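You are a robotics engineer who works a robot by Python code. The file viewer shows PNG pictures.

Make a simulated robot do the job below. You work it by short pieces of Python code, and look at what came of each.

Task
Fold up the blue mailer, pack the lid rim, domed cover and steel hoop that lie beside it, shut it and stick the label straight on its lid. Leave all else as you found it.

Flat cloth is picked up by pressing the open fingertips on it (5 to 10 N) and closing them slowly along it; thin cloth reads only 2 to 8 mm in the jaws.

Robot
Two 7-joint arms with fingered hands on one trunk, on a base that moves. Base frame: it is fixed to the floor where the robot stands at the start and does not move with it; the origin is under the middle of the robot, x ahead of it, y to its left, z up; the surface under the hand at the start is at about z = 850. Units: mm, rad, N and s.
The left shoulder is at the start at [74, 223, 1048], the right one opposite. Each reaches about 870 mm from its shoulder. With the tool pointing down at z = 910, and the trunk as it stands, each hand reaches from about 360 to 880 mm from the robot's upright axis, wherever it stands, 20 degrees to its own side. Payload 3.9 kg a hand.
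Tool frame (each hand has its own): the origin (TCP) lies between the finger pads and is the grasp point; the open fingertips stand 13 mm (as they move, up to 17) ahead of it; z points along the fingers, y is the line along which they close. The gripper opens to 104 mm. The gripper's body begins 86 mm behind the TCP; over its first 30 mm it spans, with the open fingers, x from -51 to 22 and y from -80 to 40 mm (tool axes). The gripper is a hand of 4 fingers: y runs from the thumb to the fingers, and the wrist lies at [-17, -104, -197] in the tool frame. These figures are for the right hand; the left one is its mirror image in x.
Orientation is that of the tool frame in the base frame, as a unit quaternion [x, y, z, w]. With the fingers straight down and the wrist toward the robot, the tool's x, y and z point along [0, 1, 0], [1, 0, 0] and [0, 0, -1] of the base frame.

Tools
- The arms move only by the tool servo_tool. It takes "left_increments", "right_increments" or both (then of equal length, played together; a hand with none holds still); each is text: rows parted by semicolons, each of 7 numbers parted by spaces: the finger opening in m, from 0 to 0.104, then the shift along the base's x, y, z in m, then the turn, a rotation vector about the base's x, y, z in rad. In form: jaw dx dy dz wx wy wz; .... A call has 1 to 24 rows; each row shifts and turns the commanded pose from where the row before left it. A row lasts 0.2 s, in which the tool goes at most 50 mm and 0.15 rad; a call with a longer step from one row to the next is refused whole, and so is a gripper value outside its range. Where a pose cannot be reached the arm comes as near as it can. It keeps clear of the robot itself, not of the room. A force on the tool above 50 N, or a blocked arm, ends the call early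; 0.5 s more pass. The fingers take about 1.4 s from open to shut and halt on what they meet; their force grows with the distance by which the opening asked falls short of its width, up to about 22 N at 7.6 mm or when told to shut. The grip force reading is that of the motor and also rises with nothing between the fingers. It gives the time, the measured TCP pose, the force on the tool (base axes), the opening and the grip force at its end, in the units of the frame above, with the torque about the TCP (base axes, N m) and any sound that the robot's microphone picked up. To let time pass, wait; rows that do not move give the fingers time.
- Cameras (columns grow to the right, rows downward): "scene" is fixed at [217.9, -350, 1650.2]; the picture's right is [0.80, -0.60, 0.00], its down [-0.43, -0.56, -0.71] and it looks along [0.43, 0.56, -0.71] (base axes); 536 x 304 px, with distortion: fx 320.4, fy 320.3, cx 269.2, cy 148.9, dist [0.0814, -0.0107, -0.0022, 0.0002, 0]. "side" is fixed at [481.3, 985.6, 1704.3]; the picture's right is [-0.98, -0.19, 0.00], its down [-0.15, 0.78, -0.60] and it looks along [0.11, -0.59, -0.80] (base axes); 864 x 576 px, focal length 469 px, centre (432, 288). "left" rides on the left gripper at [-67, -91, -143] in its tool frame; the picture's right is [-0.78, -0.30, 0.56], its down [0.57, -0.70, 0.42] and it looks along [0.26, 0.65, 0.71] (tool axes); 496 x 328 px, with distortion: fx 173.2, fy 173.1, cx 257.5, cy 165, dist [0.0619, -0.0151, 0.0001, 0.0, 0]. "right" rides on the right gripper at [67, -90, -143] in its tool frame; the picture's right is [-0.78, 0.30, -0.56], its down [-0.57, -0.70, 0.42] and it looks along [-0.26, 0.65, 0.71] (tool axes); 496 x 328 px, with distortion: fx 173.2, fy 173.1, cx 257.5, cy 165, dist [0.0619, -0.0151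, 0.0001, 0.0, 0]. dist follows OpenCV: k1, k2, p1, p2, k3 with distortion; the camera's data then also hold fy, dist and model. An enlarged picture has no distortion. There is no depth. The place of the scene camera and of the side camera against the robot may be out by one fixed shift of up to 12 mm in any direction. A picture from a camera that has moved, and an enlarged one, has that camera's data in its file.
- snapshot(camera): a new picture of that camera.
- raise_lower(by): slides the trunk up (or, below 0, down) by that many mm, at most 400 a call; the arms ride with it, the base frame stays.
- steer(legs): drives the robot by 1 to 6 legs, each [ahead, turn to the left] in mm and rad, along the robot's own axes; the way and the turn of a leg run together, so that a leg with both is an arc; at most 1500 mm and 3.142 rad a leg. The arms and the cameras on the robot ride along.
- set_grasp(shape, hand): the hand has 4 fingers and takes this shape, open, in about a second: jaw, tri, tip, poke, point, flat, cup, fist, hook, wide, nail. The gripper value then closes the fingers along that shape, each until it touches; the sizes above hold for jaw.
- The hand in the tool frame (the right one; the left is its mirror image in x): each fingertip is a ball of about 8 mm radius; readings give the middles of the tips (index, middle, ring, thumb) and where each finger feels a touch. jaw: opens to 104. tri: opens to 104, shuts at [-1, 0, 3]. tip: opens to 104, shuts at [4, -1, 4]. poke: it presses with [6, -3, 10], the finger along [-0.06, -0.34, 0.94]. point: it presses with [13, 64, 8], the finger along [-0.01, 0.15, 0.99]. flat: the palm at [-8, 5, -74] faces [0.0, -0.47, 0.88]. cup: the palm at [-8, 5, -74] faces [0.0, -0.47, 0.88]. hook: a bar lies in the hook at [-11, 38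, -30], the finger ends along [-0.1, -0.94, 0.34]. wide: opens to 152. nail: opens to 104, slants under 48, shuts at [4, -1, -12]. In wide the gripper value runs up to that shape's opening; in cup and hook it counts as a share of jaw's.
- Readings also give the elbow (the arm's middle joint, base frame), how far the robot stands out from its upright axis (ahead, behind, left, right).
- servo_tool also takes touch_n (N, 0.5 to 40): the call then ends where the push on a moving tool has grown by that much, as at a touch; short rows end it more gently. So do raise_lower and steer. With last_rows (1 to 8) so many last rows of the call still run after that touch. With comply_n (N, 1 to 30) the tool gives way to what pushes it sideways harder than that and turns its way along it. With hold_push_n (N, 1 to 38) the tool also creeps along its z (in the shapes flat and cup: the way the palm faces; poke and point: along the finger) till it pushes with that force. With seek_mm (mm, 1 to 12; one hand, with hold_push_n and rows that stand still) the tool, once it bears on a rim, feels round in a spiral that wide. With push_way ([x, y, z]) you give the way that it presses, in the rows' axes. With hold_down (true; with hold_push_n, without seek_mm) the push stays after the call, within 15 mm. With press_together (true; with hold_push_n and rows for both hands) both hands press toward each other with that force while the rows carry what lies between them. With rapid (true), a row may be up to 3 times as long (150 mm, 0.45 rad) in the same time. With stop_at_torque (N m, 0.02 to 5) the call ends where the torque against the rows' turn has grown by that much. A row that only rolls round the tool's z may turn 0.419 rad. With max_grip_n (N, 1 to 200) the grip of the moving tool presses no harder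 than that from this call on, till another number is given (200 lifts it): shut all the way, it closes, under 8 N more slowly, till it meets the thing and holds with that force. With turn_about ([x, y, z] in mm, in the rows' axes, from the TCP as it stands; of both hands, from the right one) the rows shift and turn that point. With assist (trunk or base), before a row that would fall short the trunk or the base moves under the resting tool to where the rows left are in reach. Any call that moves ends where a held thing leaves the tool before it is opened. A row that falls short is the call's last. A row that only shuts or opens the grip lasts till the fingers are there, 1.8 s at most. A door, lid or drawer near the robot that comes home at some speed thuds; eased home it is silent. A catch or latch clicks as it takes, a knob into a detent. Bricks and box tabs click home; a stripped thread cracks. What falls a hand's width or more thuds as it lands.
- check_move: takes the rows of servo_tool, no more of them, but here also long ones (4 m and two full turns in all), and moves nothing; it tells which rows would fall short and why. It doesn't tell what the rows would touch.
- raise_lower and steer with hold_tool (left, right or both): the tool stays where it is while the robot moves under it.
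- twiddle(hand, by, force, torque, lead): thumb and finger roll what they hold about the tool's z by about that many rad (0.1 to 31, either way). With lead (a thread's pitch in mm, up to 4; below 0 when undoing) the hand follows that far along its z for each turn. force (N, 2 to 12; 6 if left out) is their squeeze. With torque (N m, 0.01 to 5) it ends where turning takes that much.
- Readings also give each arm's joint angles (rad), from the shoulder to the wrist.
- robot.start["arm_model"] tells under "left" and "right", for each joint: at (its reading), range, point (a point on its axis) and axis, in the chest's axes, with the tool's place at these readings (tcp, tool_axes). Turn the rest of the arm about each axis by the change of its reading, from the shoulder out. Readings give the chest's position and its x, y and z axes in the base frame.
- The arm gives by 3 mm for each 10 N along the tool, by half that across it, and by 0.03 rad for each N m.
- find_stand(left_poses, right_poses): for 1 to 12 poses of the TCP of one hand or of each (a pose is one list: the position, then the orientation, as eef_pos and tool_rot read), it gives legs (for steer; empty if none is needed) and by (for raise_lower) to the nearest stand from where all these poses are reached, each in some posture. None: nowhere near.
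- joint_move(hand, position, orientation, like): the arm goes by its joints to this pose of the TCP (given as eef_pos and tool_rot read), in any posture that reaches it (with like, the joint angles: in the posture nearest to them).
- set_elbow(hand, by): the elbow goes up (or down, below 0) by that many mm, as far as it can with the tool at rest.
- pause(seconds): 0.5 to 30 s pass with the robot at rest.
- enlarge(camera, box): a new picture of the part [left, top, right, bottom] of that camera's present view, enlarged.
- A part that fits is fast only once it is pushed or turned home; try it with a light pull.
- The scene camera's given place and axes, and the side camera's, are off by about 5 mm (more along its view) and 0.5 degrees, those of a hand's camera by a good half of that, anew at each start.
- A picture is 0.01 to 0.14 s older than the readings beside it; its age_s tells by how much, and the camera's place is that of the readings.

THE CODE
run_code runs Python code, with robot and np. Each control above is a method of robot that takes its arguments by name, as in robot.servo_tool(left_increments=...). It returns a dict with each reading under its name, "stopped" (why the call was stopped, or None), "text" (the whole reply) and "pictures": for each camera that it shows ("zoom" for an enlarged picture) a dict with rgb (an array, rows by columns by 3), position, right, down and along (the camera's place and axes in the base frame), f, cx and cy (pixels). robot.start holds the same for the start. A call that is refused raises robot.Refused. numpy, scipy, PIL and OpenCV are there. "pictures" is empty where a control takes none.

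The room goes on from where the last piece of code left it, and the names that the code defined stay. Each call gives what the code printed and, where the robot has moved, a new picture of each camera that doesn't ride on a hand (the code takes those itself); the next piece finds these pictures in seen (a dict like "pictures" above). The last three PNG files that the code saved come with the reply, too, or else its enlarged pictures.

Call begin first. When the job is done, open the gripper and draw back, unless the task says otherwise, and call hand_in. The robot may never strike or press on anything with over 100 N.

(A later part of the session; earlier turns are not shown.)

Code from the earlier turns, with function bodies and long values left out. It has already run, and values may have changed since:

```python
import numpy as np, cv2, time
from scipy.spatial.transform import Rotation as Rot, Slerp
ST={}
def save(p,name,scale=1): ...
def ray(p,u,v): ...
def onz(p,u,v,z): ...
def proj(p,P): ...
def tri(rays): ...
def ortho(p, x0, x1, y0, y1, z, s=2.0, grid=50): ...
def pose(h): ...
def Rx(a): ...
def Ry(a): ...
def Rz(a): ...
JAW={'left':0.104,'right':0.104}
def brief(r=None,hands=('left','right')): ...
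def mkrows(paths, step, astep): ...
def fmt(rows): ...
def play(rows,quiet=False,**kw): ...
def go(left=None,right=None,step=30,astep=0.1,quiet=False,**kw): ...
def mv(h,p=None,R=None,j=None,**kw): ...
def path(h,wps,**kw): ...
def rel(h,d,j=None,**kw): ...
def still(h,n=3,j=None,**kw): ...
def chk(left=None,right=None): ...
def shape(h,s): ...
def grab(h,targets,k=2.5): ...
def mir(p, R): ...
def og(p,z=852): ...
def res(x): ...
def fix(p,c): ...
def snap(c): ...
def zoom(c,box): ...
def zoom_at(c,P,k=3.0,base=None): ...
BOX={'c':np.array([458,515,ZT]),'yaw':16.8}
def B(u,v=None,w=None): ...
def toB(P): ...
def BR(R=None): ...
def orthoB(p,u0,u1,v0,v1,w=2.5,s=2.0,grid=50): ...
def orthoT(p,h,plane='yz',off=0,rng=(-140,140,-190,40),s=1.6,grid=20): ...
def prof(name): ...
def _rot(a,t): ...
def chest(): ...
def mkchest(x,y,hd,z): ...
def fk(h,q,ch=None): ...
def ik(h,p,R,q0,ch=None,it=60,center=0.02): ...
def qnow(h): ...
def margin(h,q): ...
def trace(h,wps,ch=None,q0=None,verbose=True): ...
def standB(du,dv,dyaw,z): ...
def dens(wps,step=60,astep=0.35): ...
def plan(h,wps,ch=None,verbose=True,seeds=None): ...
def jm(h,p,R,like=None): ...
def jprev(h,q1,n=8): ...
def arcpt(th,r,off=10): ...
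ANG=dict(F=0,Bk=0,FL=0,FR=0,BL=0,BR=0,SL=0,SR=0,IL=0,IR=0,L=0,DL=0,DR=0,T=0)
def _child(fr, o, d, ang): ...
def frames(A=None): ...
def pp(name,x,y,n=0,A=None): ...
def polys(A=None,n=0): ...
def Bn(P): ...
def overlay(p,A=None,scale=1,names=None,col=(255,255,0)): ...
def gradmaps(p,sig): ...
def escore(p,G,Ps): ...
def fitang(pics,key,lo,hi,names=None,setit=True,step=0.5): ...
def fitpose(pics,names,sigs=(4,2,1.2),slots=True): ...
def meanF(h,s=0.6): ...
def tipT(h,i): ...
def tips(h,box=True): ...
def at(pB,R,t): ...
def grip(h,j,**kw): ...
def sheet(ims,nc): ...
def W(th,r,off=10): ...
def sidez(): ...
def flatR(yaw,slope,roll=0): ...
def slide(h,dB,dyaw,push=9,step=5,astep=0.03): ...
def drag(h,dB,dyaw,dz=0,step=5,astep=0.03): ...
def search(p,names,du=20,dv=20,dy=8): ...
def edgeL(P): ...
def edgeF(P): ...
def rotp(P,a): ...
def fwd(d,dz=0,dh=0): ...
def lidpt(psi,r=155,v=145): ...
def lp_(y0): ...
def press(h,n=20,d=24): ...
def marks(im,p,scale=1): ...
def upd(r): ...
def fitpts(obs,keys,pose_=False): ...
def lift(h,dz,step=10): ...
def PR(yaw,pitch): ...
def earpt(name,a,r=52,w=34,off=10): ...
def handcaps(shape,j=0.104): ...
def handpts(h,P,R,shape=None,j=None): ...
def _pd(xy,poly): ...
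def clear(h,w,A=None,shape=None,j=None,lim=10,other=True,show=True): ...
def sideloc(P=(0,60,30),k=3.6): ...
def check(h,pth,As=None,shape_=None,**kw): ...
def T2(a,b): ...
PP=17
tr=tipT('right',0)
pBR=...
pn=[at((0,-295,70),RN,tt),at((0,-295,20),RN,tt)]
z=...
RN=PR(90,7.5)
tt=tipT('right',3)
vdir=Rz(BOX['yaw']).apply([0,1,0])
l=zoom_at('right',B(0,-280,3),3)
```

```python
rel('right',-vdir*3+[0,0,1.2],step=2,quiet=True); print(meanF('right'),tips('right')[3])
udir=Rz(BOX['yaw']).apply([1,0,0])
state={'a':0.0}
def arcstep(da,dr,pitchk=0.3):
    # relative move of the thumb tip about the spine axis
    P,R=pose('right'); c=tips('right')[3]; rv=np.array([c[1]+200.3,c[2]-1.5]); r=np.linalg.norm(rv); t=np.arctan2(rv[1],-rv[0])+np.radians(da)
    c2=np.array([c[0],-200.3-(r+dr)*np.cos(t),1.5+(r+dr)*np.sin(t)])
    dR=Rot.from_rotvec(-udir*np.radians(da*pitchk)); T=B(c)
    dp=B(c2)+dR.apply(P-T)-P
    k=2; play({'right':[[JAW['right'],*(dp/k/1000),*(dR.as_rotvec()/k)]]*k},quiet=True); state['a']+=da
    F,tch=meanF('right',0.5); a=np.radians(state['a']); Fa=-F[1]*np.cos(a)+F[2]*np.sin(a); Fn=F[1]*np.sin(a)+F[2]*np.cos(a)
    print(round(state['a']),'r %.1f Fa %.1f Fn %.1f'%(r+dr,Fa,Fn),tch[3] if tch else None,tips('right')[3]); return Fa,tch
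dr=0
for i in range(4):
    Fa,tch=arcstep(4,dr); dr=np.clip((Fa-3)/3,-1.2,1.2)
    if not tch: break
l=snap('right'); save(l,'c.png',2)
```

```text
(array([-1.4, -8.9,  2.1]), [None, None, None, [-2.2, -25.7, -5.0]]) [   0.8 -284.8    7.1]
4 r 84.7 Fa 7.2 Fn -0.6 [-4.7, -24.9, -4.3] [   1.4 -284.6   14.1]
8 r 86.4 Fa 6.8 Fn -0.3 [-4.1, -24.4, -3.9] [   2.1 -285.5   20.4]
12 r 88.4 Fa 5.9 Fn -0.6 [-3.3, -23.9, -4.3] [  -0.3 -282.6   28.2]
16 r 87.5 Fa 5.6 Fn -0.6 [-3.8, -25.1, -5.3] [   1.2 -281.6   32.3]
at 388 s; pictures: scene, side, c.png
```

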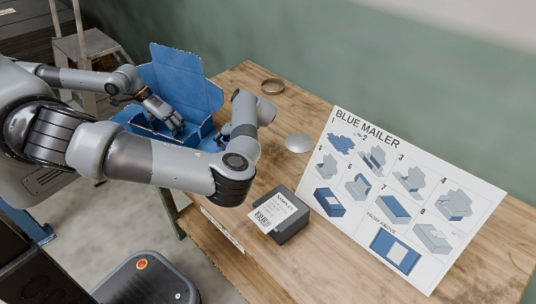

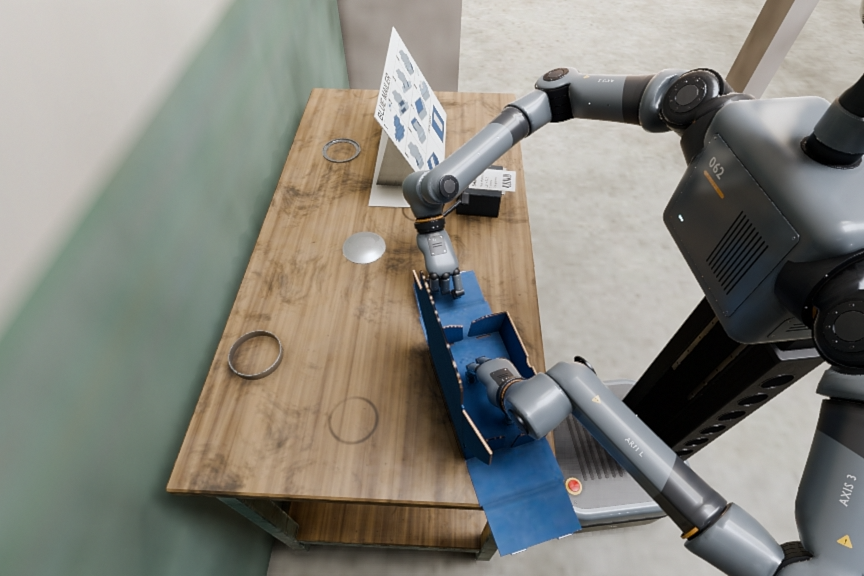

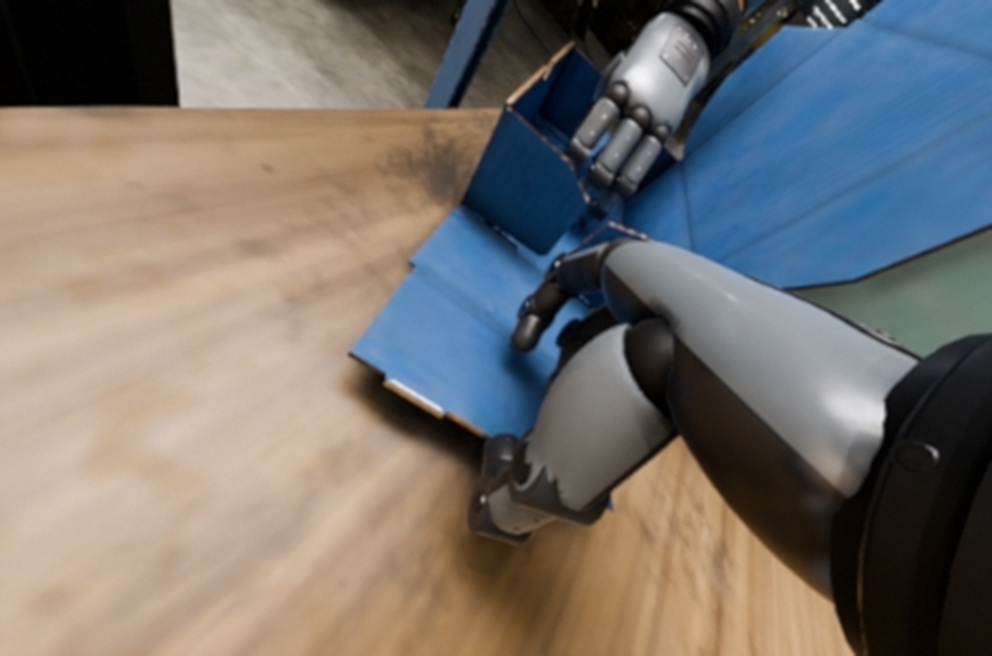

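```python
for a,pt in [(60,-10),(80,-16),(95,-20)]:
    t=np.radians(a+5); clear('right',at((0,-200.3-86*np.cos(t),1.5+86*np.sin(t)),PR(90,pt),tt),{'IR':a},lim=15)
for i in range(12):
    Fa,tch=arcstep(5,dr); dr=np.clip((Fa-4.5)/2.5,-1.2,1.2)
    if not tch or not tch[3]: break
l=snap('right'); save(l,'c.png',2); z=sideloc((0,-200,40),5); save(z,'a.png')
```

```text
IR/thumb_tip:2
     FR/index:3 IR/thumb_tip:3 FR/index_tip:5 IR/thumb:13 BR/index:15
     FR/index_tip:-6 FR/index:-2 IR/thumb_tip:3 BR/ring:6 BR/index:6 BR/middle:7 BR/index_tip:7 IR/thumb:11
21 r 87.8 Fa 5.2 Fn -1.1 [-4.2, -23.6, -5.1] [   0.8 -280.2   39.7]
26 r 88.9 Fa 4.4 Fn -1.3 [-4.6, -24.2, -5.0] [   0.5 -276.3   48. ]
31 r 89.1 Fa 5.4 Fn -1.4 [-4.7, -23.9, -5.9] [   2.3 -270.7   53.3]
36 r 87.8 Fa 4.6 Fn -1.7 [-4.5, -23.6, -5.3] [   0.9 -265.8   59.6]
41 r 87.6 Fa 0.2 Fn 0.0 None [   2.  -258.9   65.1]
at 394 s; pictures: scene, side, c.png, a.png
```

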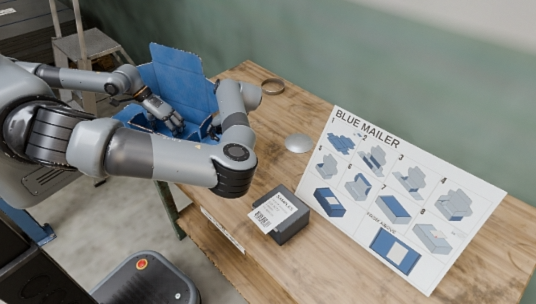

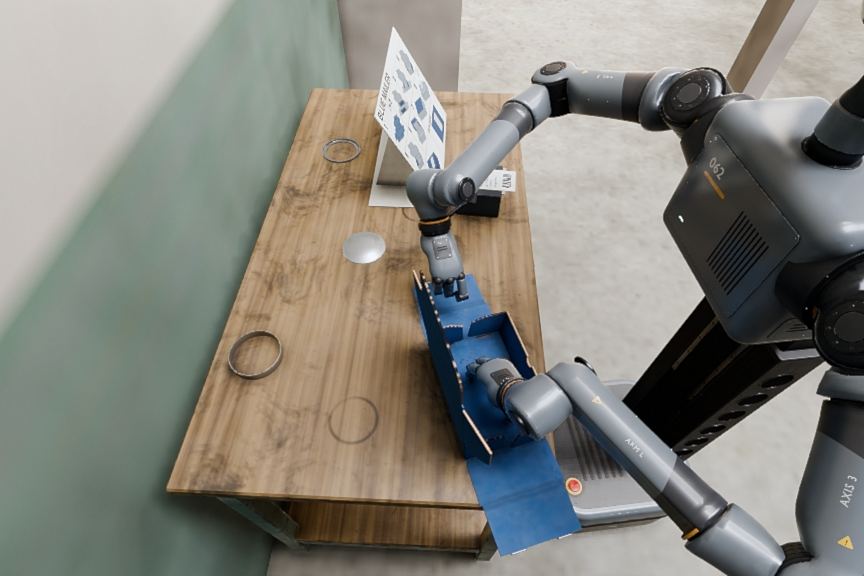

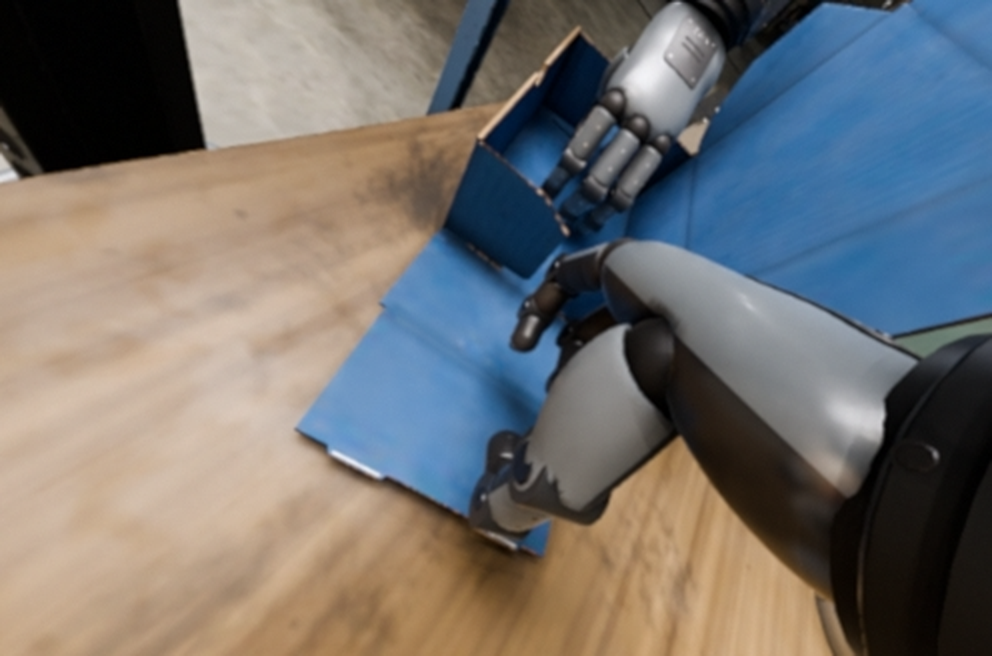

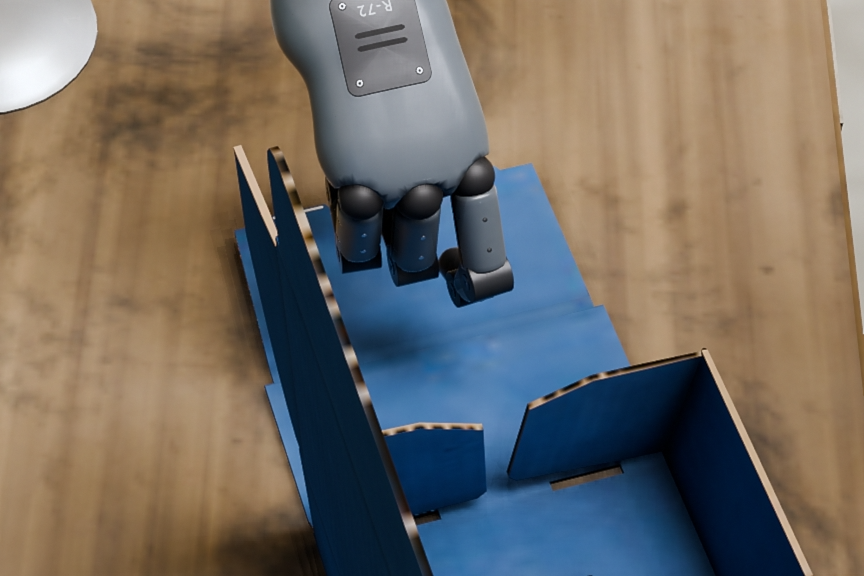

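```python
print(pp('IR',71.5,71),pp('IR',71.5,-71))
mv('right',*at((0,-330,70),PR(90,10),tt),step=15); upd(robot.pause(seconds=0.5))
l=zoom_at('right',B(0,-250,5),2); z=sideloc((0,-220,10),6)
print(fitang([l,z],'IR',0,30,['IR']))
save(overlay(l,scale=2),'c.png'); save(overlay(z),'a.png')
```

```text
[  71.  -275.5    1.3] [ -71.  -275.5    1.3]
  right pos [591.7 320.6 913.6] F [-0.8, -0.7, -0.2] T [-0.02, -0.01, 0.0] w 43.2 gf 0.1
8.5
at 396 s; pictures: scene, side, c.png, a.png
```

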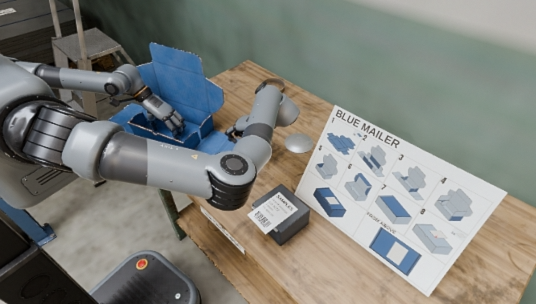

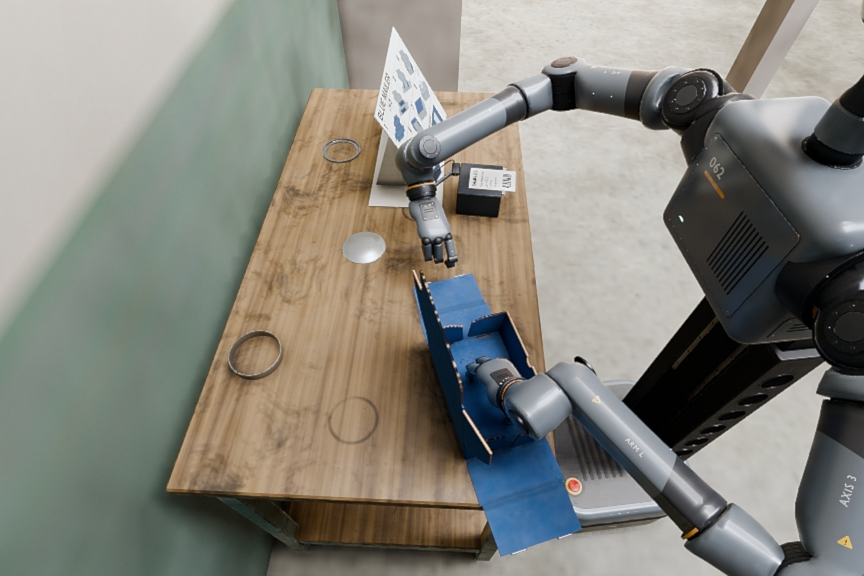

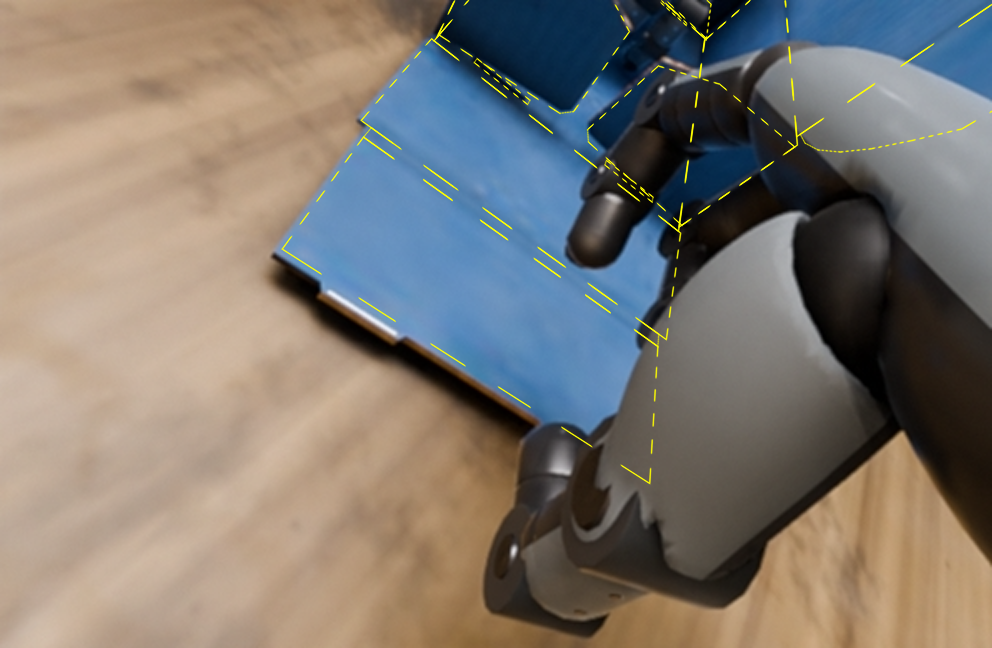

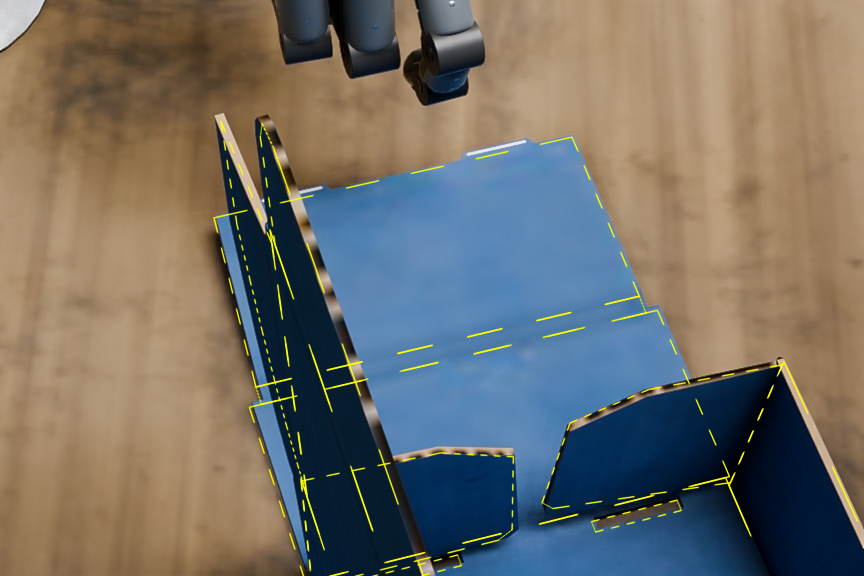

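```python
ANG['IR']=8
lift('left',22)
pl=[(B(-12,45,42),BR(Rz(-60)),0.06),(B(-12,55,40),BR(Rz(-30)),0.06),(B(-12,55,28),BR(Rz(-30)),0.06)]
if check('left',pl,lim=15): path('left',pl,step=15); press('left',22)
mv('right',*at((0,-340,90),PR(90,0),tt),step=15)
shape('right','flat'); upd(robot.pause(seconds=0.6)); tm=tipT('right',1); print(ST['right_fingertips'])
RS=flatR(90,45)
def sidept(n,S,I,rho=52,off=10.5,u=0): p=pp('I'+n,rho,0,-off,{'S'+n:S,'I'+n:I}); p[0]=u; return p
pA=[at((0,-300,60),RS,tm),at((0,-296,9),RS,tm),at((0,-276,9),RS,tm),at((0,-273,22),RS,tm),at(sidept('R',10,18,60),RS,tm)]+[at(sidept('R',S,20),RS,tm) for S in (20,35,50,65,80,90)]+[at(sidept('R',90,I),RS,tm) for I in (45,70,95,115)]
As=[{},{},{},{'IR':20},{'SR':10,'IR':18}]+[{'SR':S,'IR':20} for S in (20,35,50,65,80,90)]+[{'SR':90,'IR':I} for I in (45,70,95,115)]
check('right',pA,As)
```

```text
clear
     clear
     base/middle_tip:13 base/index_tip:13 base/thumb_tip:15
every row is in reach
  left pos [419.5 628.5 879.8] F [0.8, 0.7, -0.2] T [0.02, 0.01, -0.03] w 60.3 gf 0.1
  left pos [421.  628.1 865.2] F [-0.8, 1.2, 20.6] T [-0.01, 0.3, 0.01] w 59.7 gf 0.0
[[15.0, 27.0, 11.0], [25.0, 45.0, 12.0], [37.0, 64.0, 15.0], [-48.0, 73.0, 12.0]]
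  right pos [598.4 309.6 928.6] F [0.4, 0.5, 0.7] T [-0.01, -0.03, -0.01] w 43.2 gf 0.0
[[15.7, 89.4, -17.3], [-11.9, 105.3, -19.5], [-38.4, 98.1, -23.0], [44.0, 55.7, -46.9]]
     clear
     table/middle_tip:0 table/ring_tip:7 table/index_tip:7
     IR/middle_tip:-6 IR/ring_tip:-1 table/middle_tip:0 IR/index_tip:1 IR/middle:2 table/ring_tip:7 table/index_tip:7
     IR/middle_tip:-5 IR/ring_tip:-1 IR/middle:1 IR/index_tip:1
     IR/middle:-8 IR/middle_tip:-7 IR/ring_tip:-5 IR/index_tip:-2 IR/ring:-1 IR/index:1
     IR/middle:-7 IR/ring:-5 IR/ring_tip:-4 IR/middle_tip:-4 IR/index:-3 IR/index_tip:-2
     IR/middle:-2 IR/middle_tip:-1 IR/ring:1 IR/ring_tip:2 IR/index_tip:3 IR/index:3
     IR/middle_tip:0 IR/middle:2 IR/ring_tip:4 IR/ring:7 IR/index_tip:7 IR/index:9
     IR/middle_tip:0 IR/middle:6 IR/ring_tip:7 IR/index_tip:9
     IR/middle_tip:0 IR/ring_tip:8 IR/middle:9
     IR/middle_tip:0 IR/ring_tip:9
     IR/middle_tip:0 IR/ring_tip:10
     IR/middle_tip:0 IR/ring_tip:9 IR/index_tip:9
     IR/middle_tip:0 IR/index_tip:6 IR/ring_tip:7
     IR/middle_tip:0 IR/index_tip:3 IR/ring_tip:4 IR/middle:8 IR/index:10
every row is in reach
at 405 s; pictures: scene, side
```

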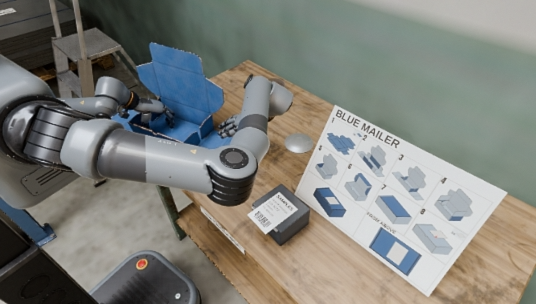

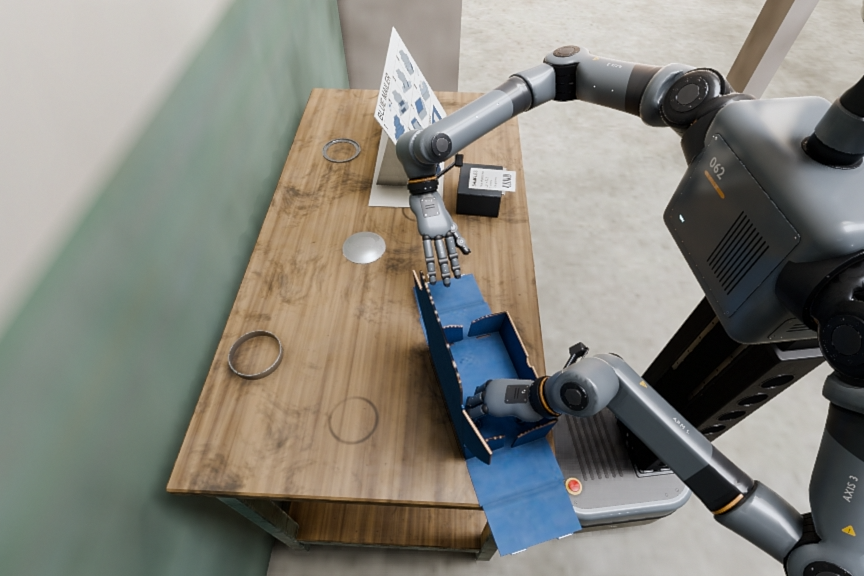

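```python
path('right',[at((0,-300,60),RS,tm),at((0,-296,16),RS,tm)],step=15)
rel('right',[0,0,-10],step=2,touch_n=1.2,quiet=True); print(meanF('right'),tips('right')[1])
rel('right',vdir*16+[0,0,0.5],step=3,quiet=True); print(meanF('right'),tips('right')[1])
rel('right',vdir*5+[0,0,14],step=3,quiet=True); print(meanF('right'),tips('right')[1])
l=snap('right'); save(l,'c.png',2); z=sideloc((0,-200,40),5); save(z,'a.png')
```

```text
right pos [626.1 220.6 876. ] F [-0.2, 0.4, 0.5] T [-0.02, -0.01, -0.03] w 0.4 gf 0.0
(array([-0.1,  0.7,  1.7]), [None, [-10.5, 107.0, -11.9], None, None]) [  -2.3 -296.6    6.8]
(array([-0.3, -1.8,  0.6]), [None, [-11.1, 105.6, -24.1], None, None]) [   0.7 -279.9    6.8]
(array([ 0.4, -0.6, -0.4]), [None, [-11.0, 102.8, -32.9], None, None]) [  -0.9 -274.5   20.2]
at 416 s; pictures: scene, side, c.png, a.png
```

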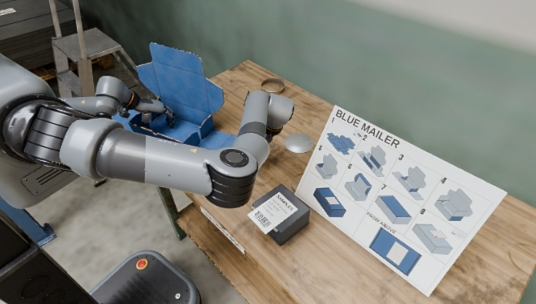

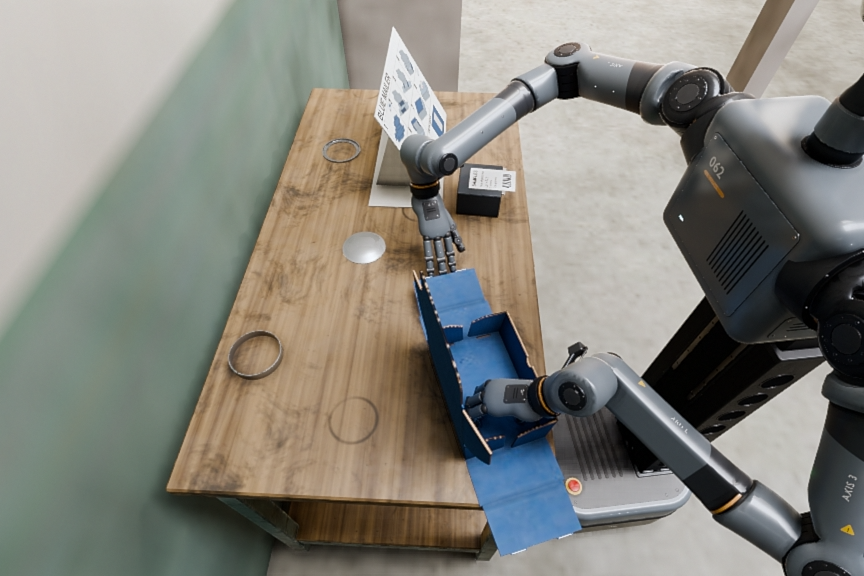

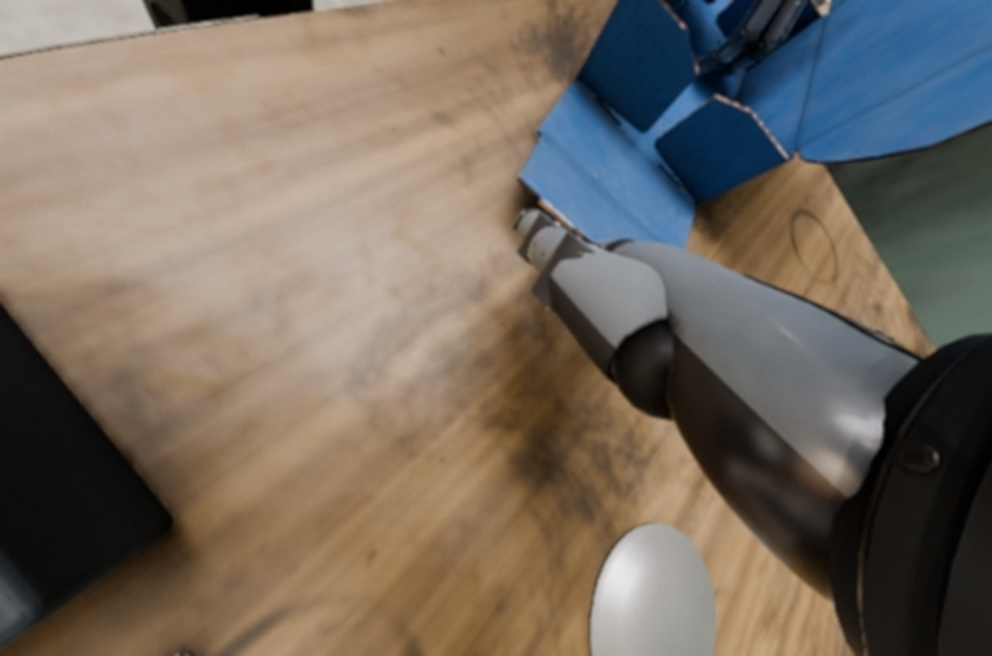

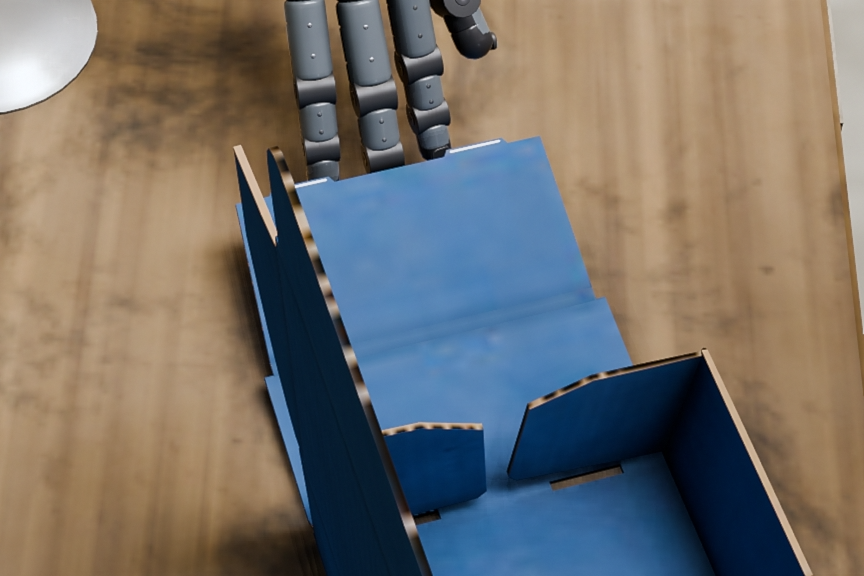

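```python
for S,I,rho in [(12,17,66),(22,20,60),(35,20,56),(50,20,54),(70,20,52)]:
    mv('right',*at(sidept('R',S,I,rho),RS,tm),step=8,quiet=True); print(S,meanF('right'),tips('right')[1])
ANG.update(SR=70,IR=20)
l=zoom_at('left',B(0,-120,70),1.6); save(overlay(l,scale=2),'c.png'); z=sideloc((0,-130,70),5); save(overlay(z),'a.png')
```

```text
12 (array([ 0.3, -0.6, -0.3]), [None, None, [-38.5, 98.0, -32.3], None]) [  -1.3 -267.8   38.6]
22 (array([ 0.2, -1.2,  0.1]), [None, None, [-38.3, 97.3, -33.7], None]) [  -0.2 -251.5   63.5]
35 (array([ 0.5, -0.7, -0.5]), [None, None, [-35.2, 101.1, -31.3], None]) [  -1.3 -233.9   85.9]
50 (array([ 0.1, -1.1, -0.7]), [None, [-11.3, 111.2, -26.5], None, None]) [  -1.3 -202.5  114.5]
70 (array([ 0. , -0.9, -0.3]), [None, [-10.2, 114.1, -17.6], None, None]) [  -1.2 -159.7  131.9]
at 426 s; pictures: scene, side, c.png, a.png
```

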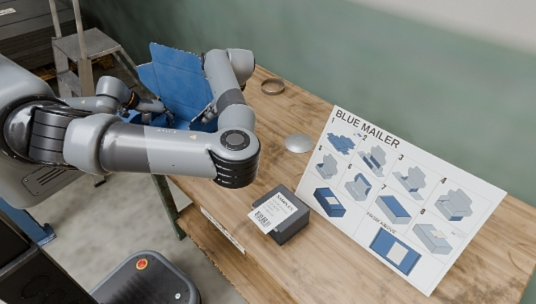

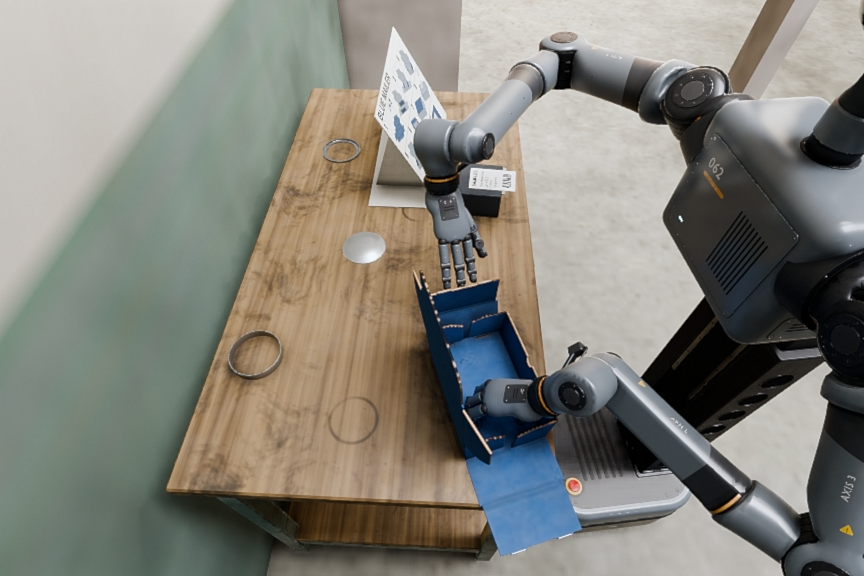

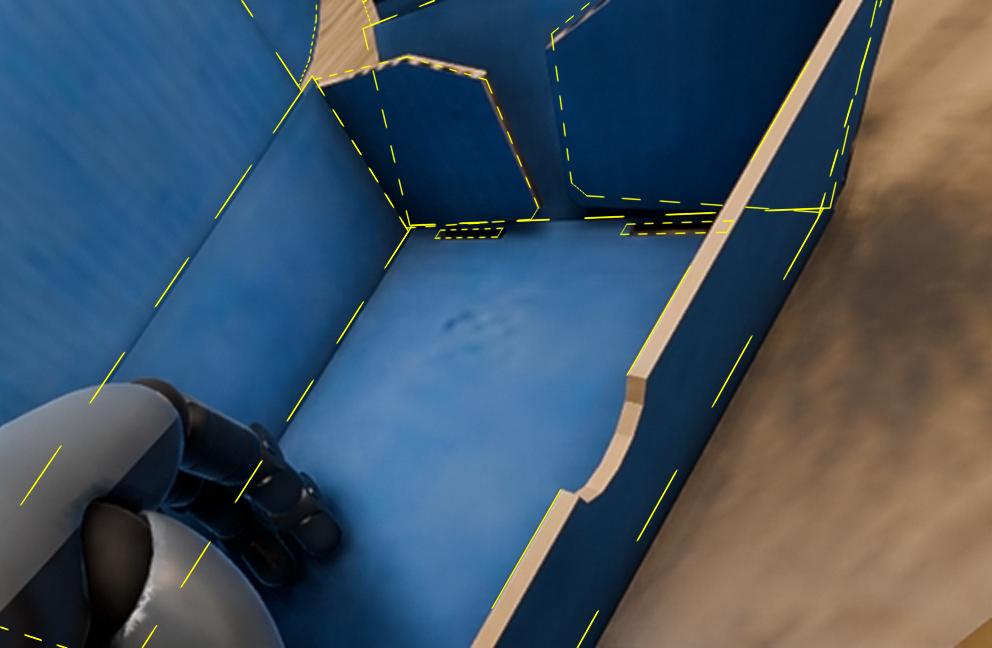

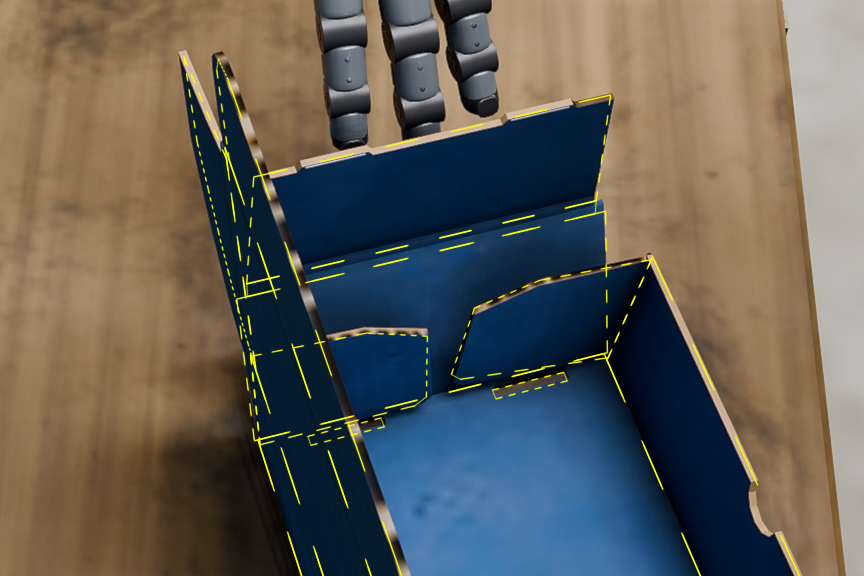

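```python
for S,I,rho in [(82,20,52),(90,22,52),(90,45,52),(90,70,52),(90,92,52)]:
    mv('right',*at(sidept('R',S,I,rho),RS,tm),step=7,quiet=True); print(S,I,meanF('right'),tips('right')[1])
ANG.update(SR=90,IR=90)
l=snap('left'); save(overlay(l,scale=2),'c.png'); z=sideloc((0,-100,70),5); save(overlay(z),'a.png'); save(zoom_at('scene',B(0,-100,60),4),'b.png',2)
```

```text
82 20 (array([-0.3, -0.3,  0.2]), [None, [-7.6, 115.5, -19.3], None, None]) [  -0.  -127.4  133.4]
90 22 (array([ 0. , -0.2,  0.3]), [None, [-7.0, 113.1, -18.2], None, None]) [   1.  -112.9  134.9]
90 45 (array([ 0.1, -0.9,  1.2]), [None, [-10.4, 114.4, -17.6], None, None]) [ -1.7 -92.3 125.2]
90 70 (array([ 0.1, -1.7,  1.1]), [None, [-11.2, 116.4, -21.0], None, None]) [ -0.6 -66.6 112.6]
90 92 (array([0.5, 0.8, 2.3]), [None, [-11.2, 108.8, -14.2], None, None]) [ -1.5 -61.6  91.2]
at 435 s; pictures: scene, side, c.png, a.png, b.png
```

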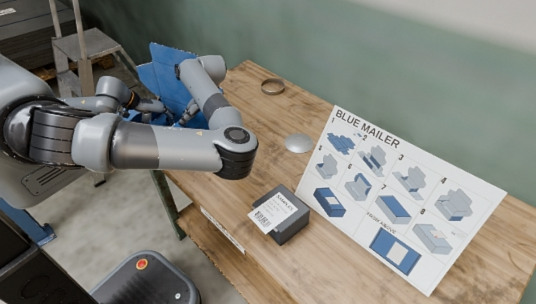

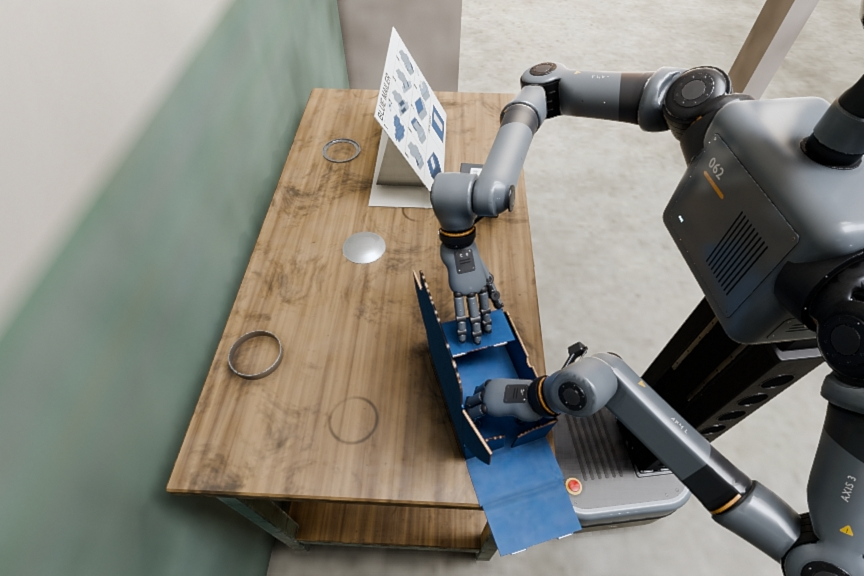

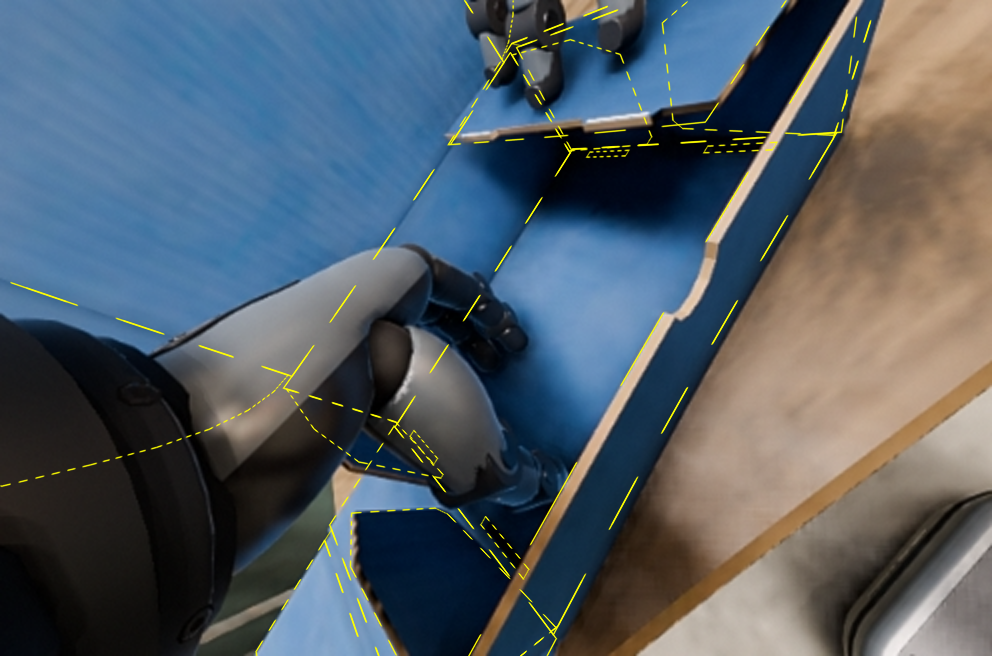

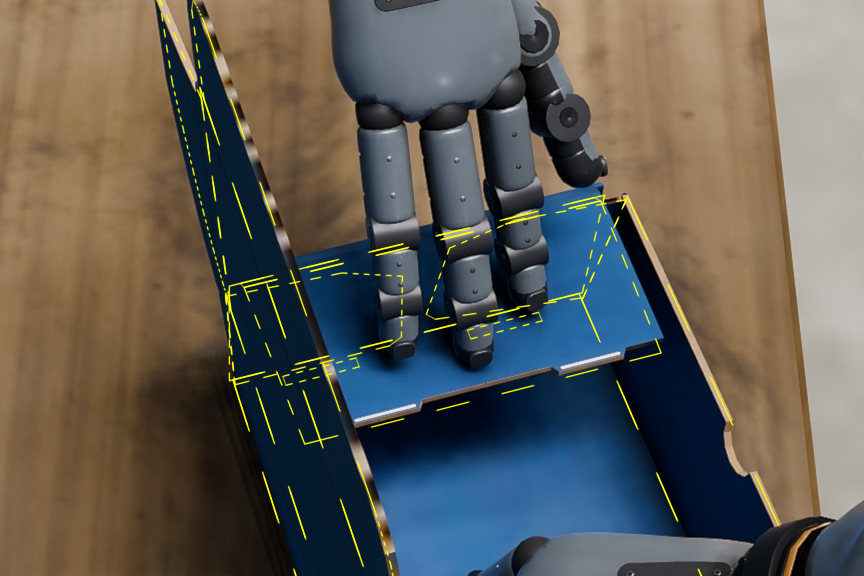

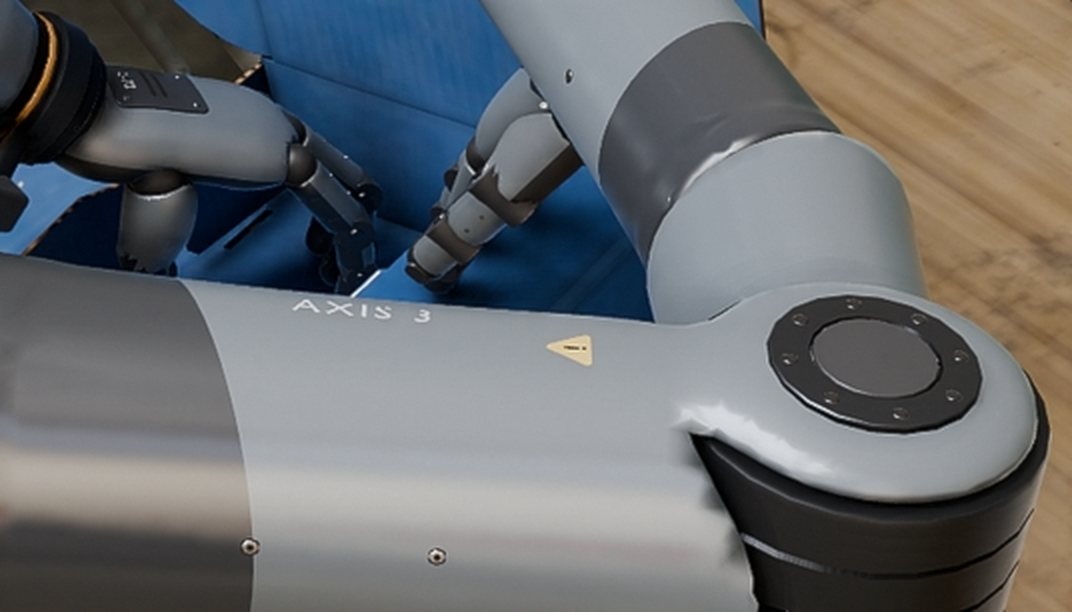

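```python
for S,I,rho in [(90,102,57),(90,112,60),(90,122,61)]:
    mv('right',*at(sidept('R',S,I,rho),RS,tm),step=5,quiet=True); print(S,I,meanF('right'),tips('right')[1])
z=sideloc((0,-100,70),5); save(z,'b.png')
path('right',[at(sidept('R',S,I,58,14),RS,tm) for S,I in [(90,95),(85,70),(72,55),(58,45),(45,35)]],step=12); upd(robot.pause(seconds=0.8)); print(meanF('right'))
ANG.update(SR=58,IR=80)
l=snap('left'); save(l,'c.png',2); z=sideloc((0,-130,70),5); save(z,'a.png')
```

```text
90 102 (array([-0.1,  0.7,  1.7]), [None, [-10.7, 106.5, -12.9], None, None]) [ -1.  -59.1  80.9]
90 112 (array([ 0.3, -0.1,  1.4]), [[16.0, 91.5, -12.3], [-11.5, 105.8, -13.3], None, None]) [ -1.1 -53.7  67.7]
90 122 (array([-0.1,  0.8,  1.4]), [None, [-11.3, 105.9, -13.7], None, None]) [ -0.2 -57.7  55.7]
  right pos [583.2 305.3 978.2] F [0.3, 0.5, 0.4] T [-0.03, 0.01, -0.02] w 0.4 gf 0.1
(array([0.1, 0.1, 0.1]), None)
at 446 s; pictures: scene, side, b.png, c.png, a.png
```

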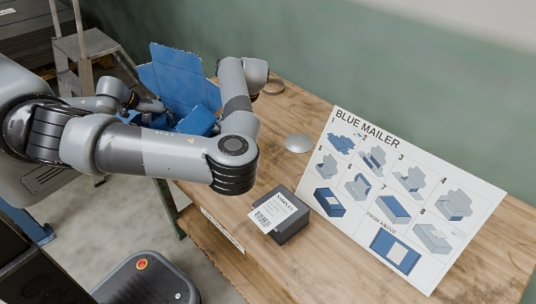

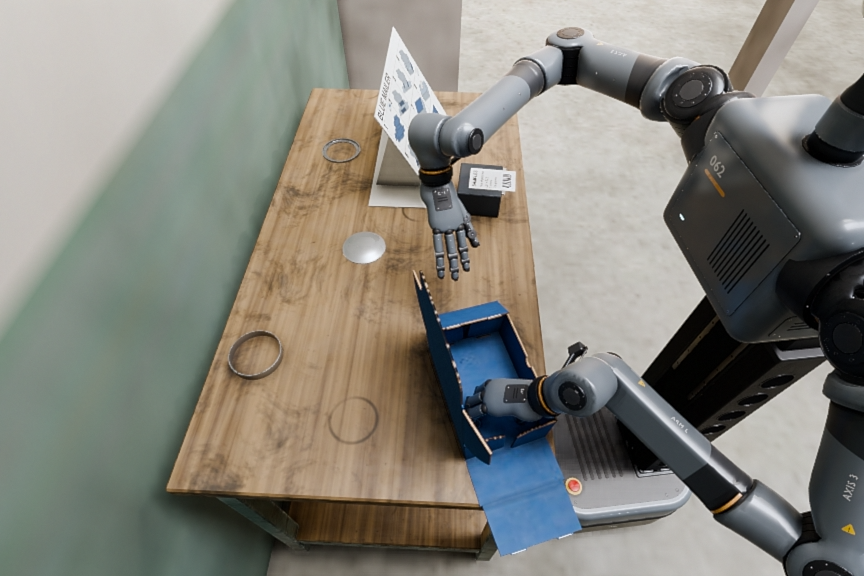

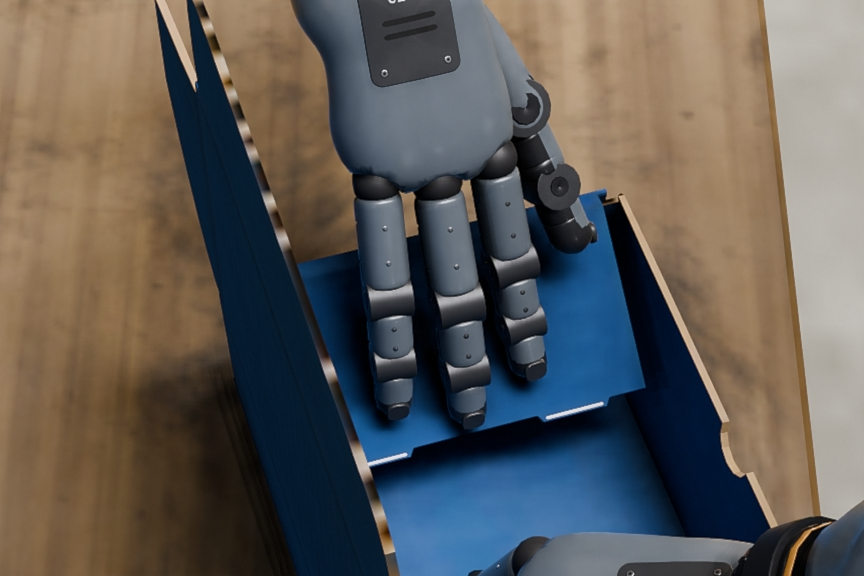

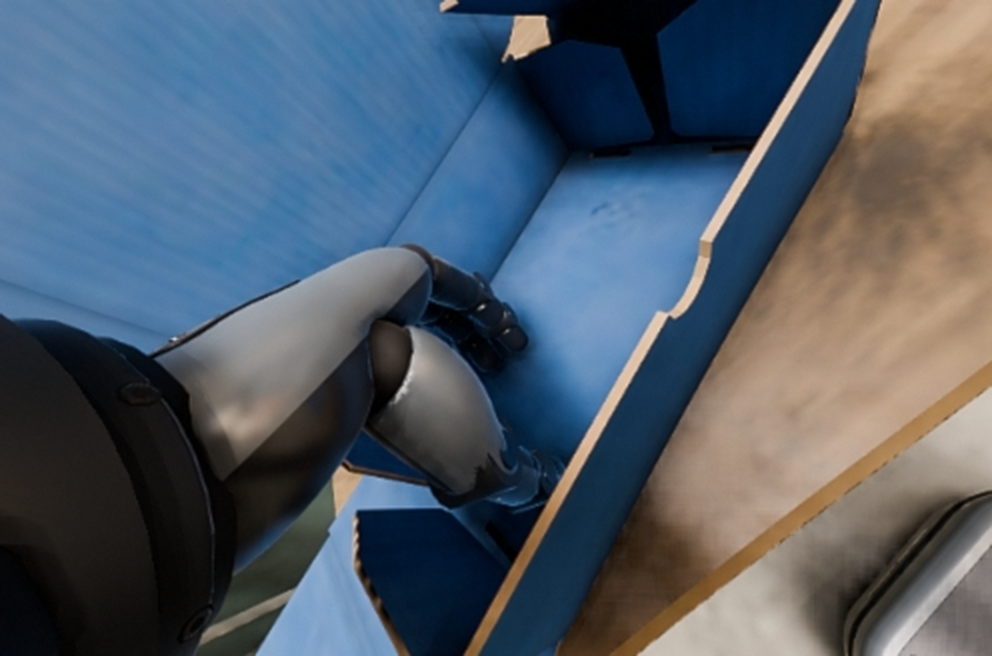

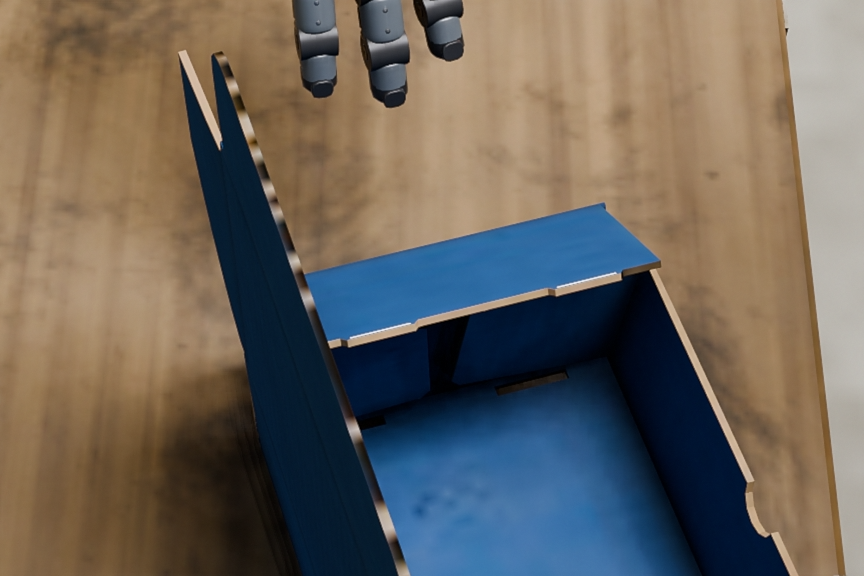

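```python
fitpts([(z,1,660,265,'IR',71.5,-71),(z,1,604,204,'SR',75,-78.5),(l,2,441,9,'IR',71.5,71)],['SR','IR'])
shape('right','jaw')
def jawpose(n,th,fi,u=0):
    "thumb-tip centre and finger-tip centre as (inboard from side hinge, height) -> pose and opening"
    s=1 if n=='R' else -1; th=np.array(th,float); fi=np.array(fi,float); d=fi-th; L=np.linalg.norm(d); pitch=np.degrees(np.arctan2(d[1],d[0]))+1.0
    m=(th+fi)/2; R=PR(90*s,pitch); return (B(u,s*(-121.5+m[0]),m[1])-R.apply([0,0,3]),R,float(np.clip((L-16)/1000,0,0.104)))
def inw(S,I,rho,off=10):
    p=pp('IR',rho,0,-off,{'SR':S,'IR':I}); return np.array([p[1]+121.5,p[2]])
def outw(S,r,off=10):
    p=pp('SR',r,0,-off,{'SR':S}); return np.array([p[1]+121.5,p[2]])
for S,I in [(ANG['SR'],ANG['IR']),(90,ANG['IR']),(90,110),(90,135),(90,160),(90,180)]: print(S,I,outw(S,40),inw(S,I,55),inw(S,I,71.5,0))
```

```text
{'SR': 68.1, 'IR': 77.3} res [-3.  2. -1.  4.  1. -1.] 
68.1 77.3 [-24.2  34.7] [ 13.8 117.5] [ 33.  118.7]
90 77.3 [-10.   41.3] [ 56.1 104. ] [74.4 97.9]
90 110 [-10.   41.3] [61.2 71.2] [73.3 56.1]
90 135 [-10.   41.3] [52.9 47.4] [57.5 28.6]
90 160 [-10.   41.3] [35.6 29.3] [31.8 10.4]
90 180 [-10.   41.3] [17.5 21.3] [7.5 4.8]
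at 447 s; pictures: scene, side
```

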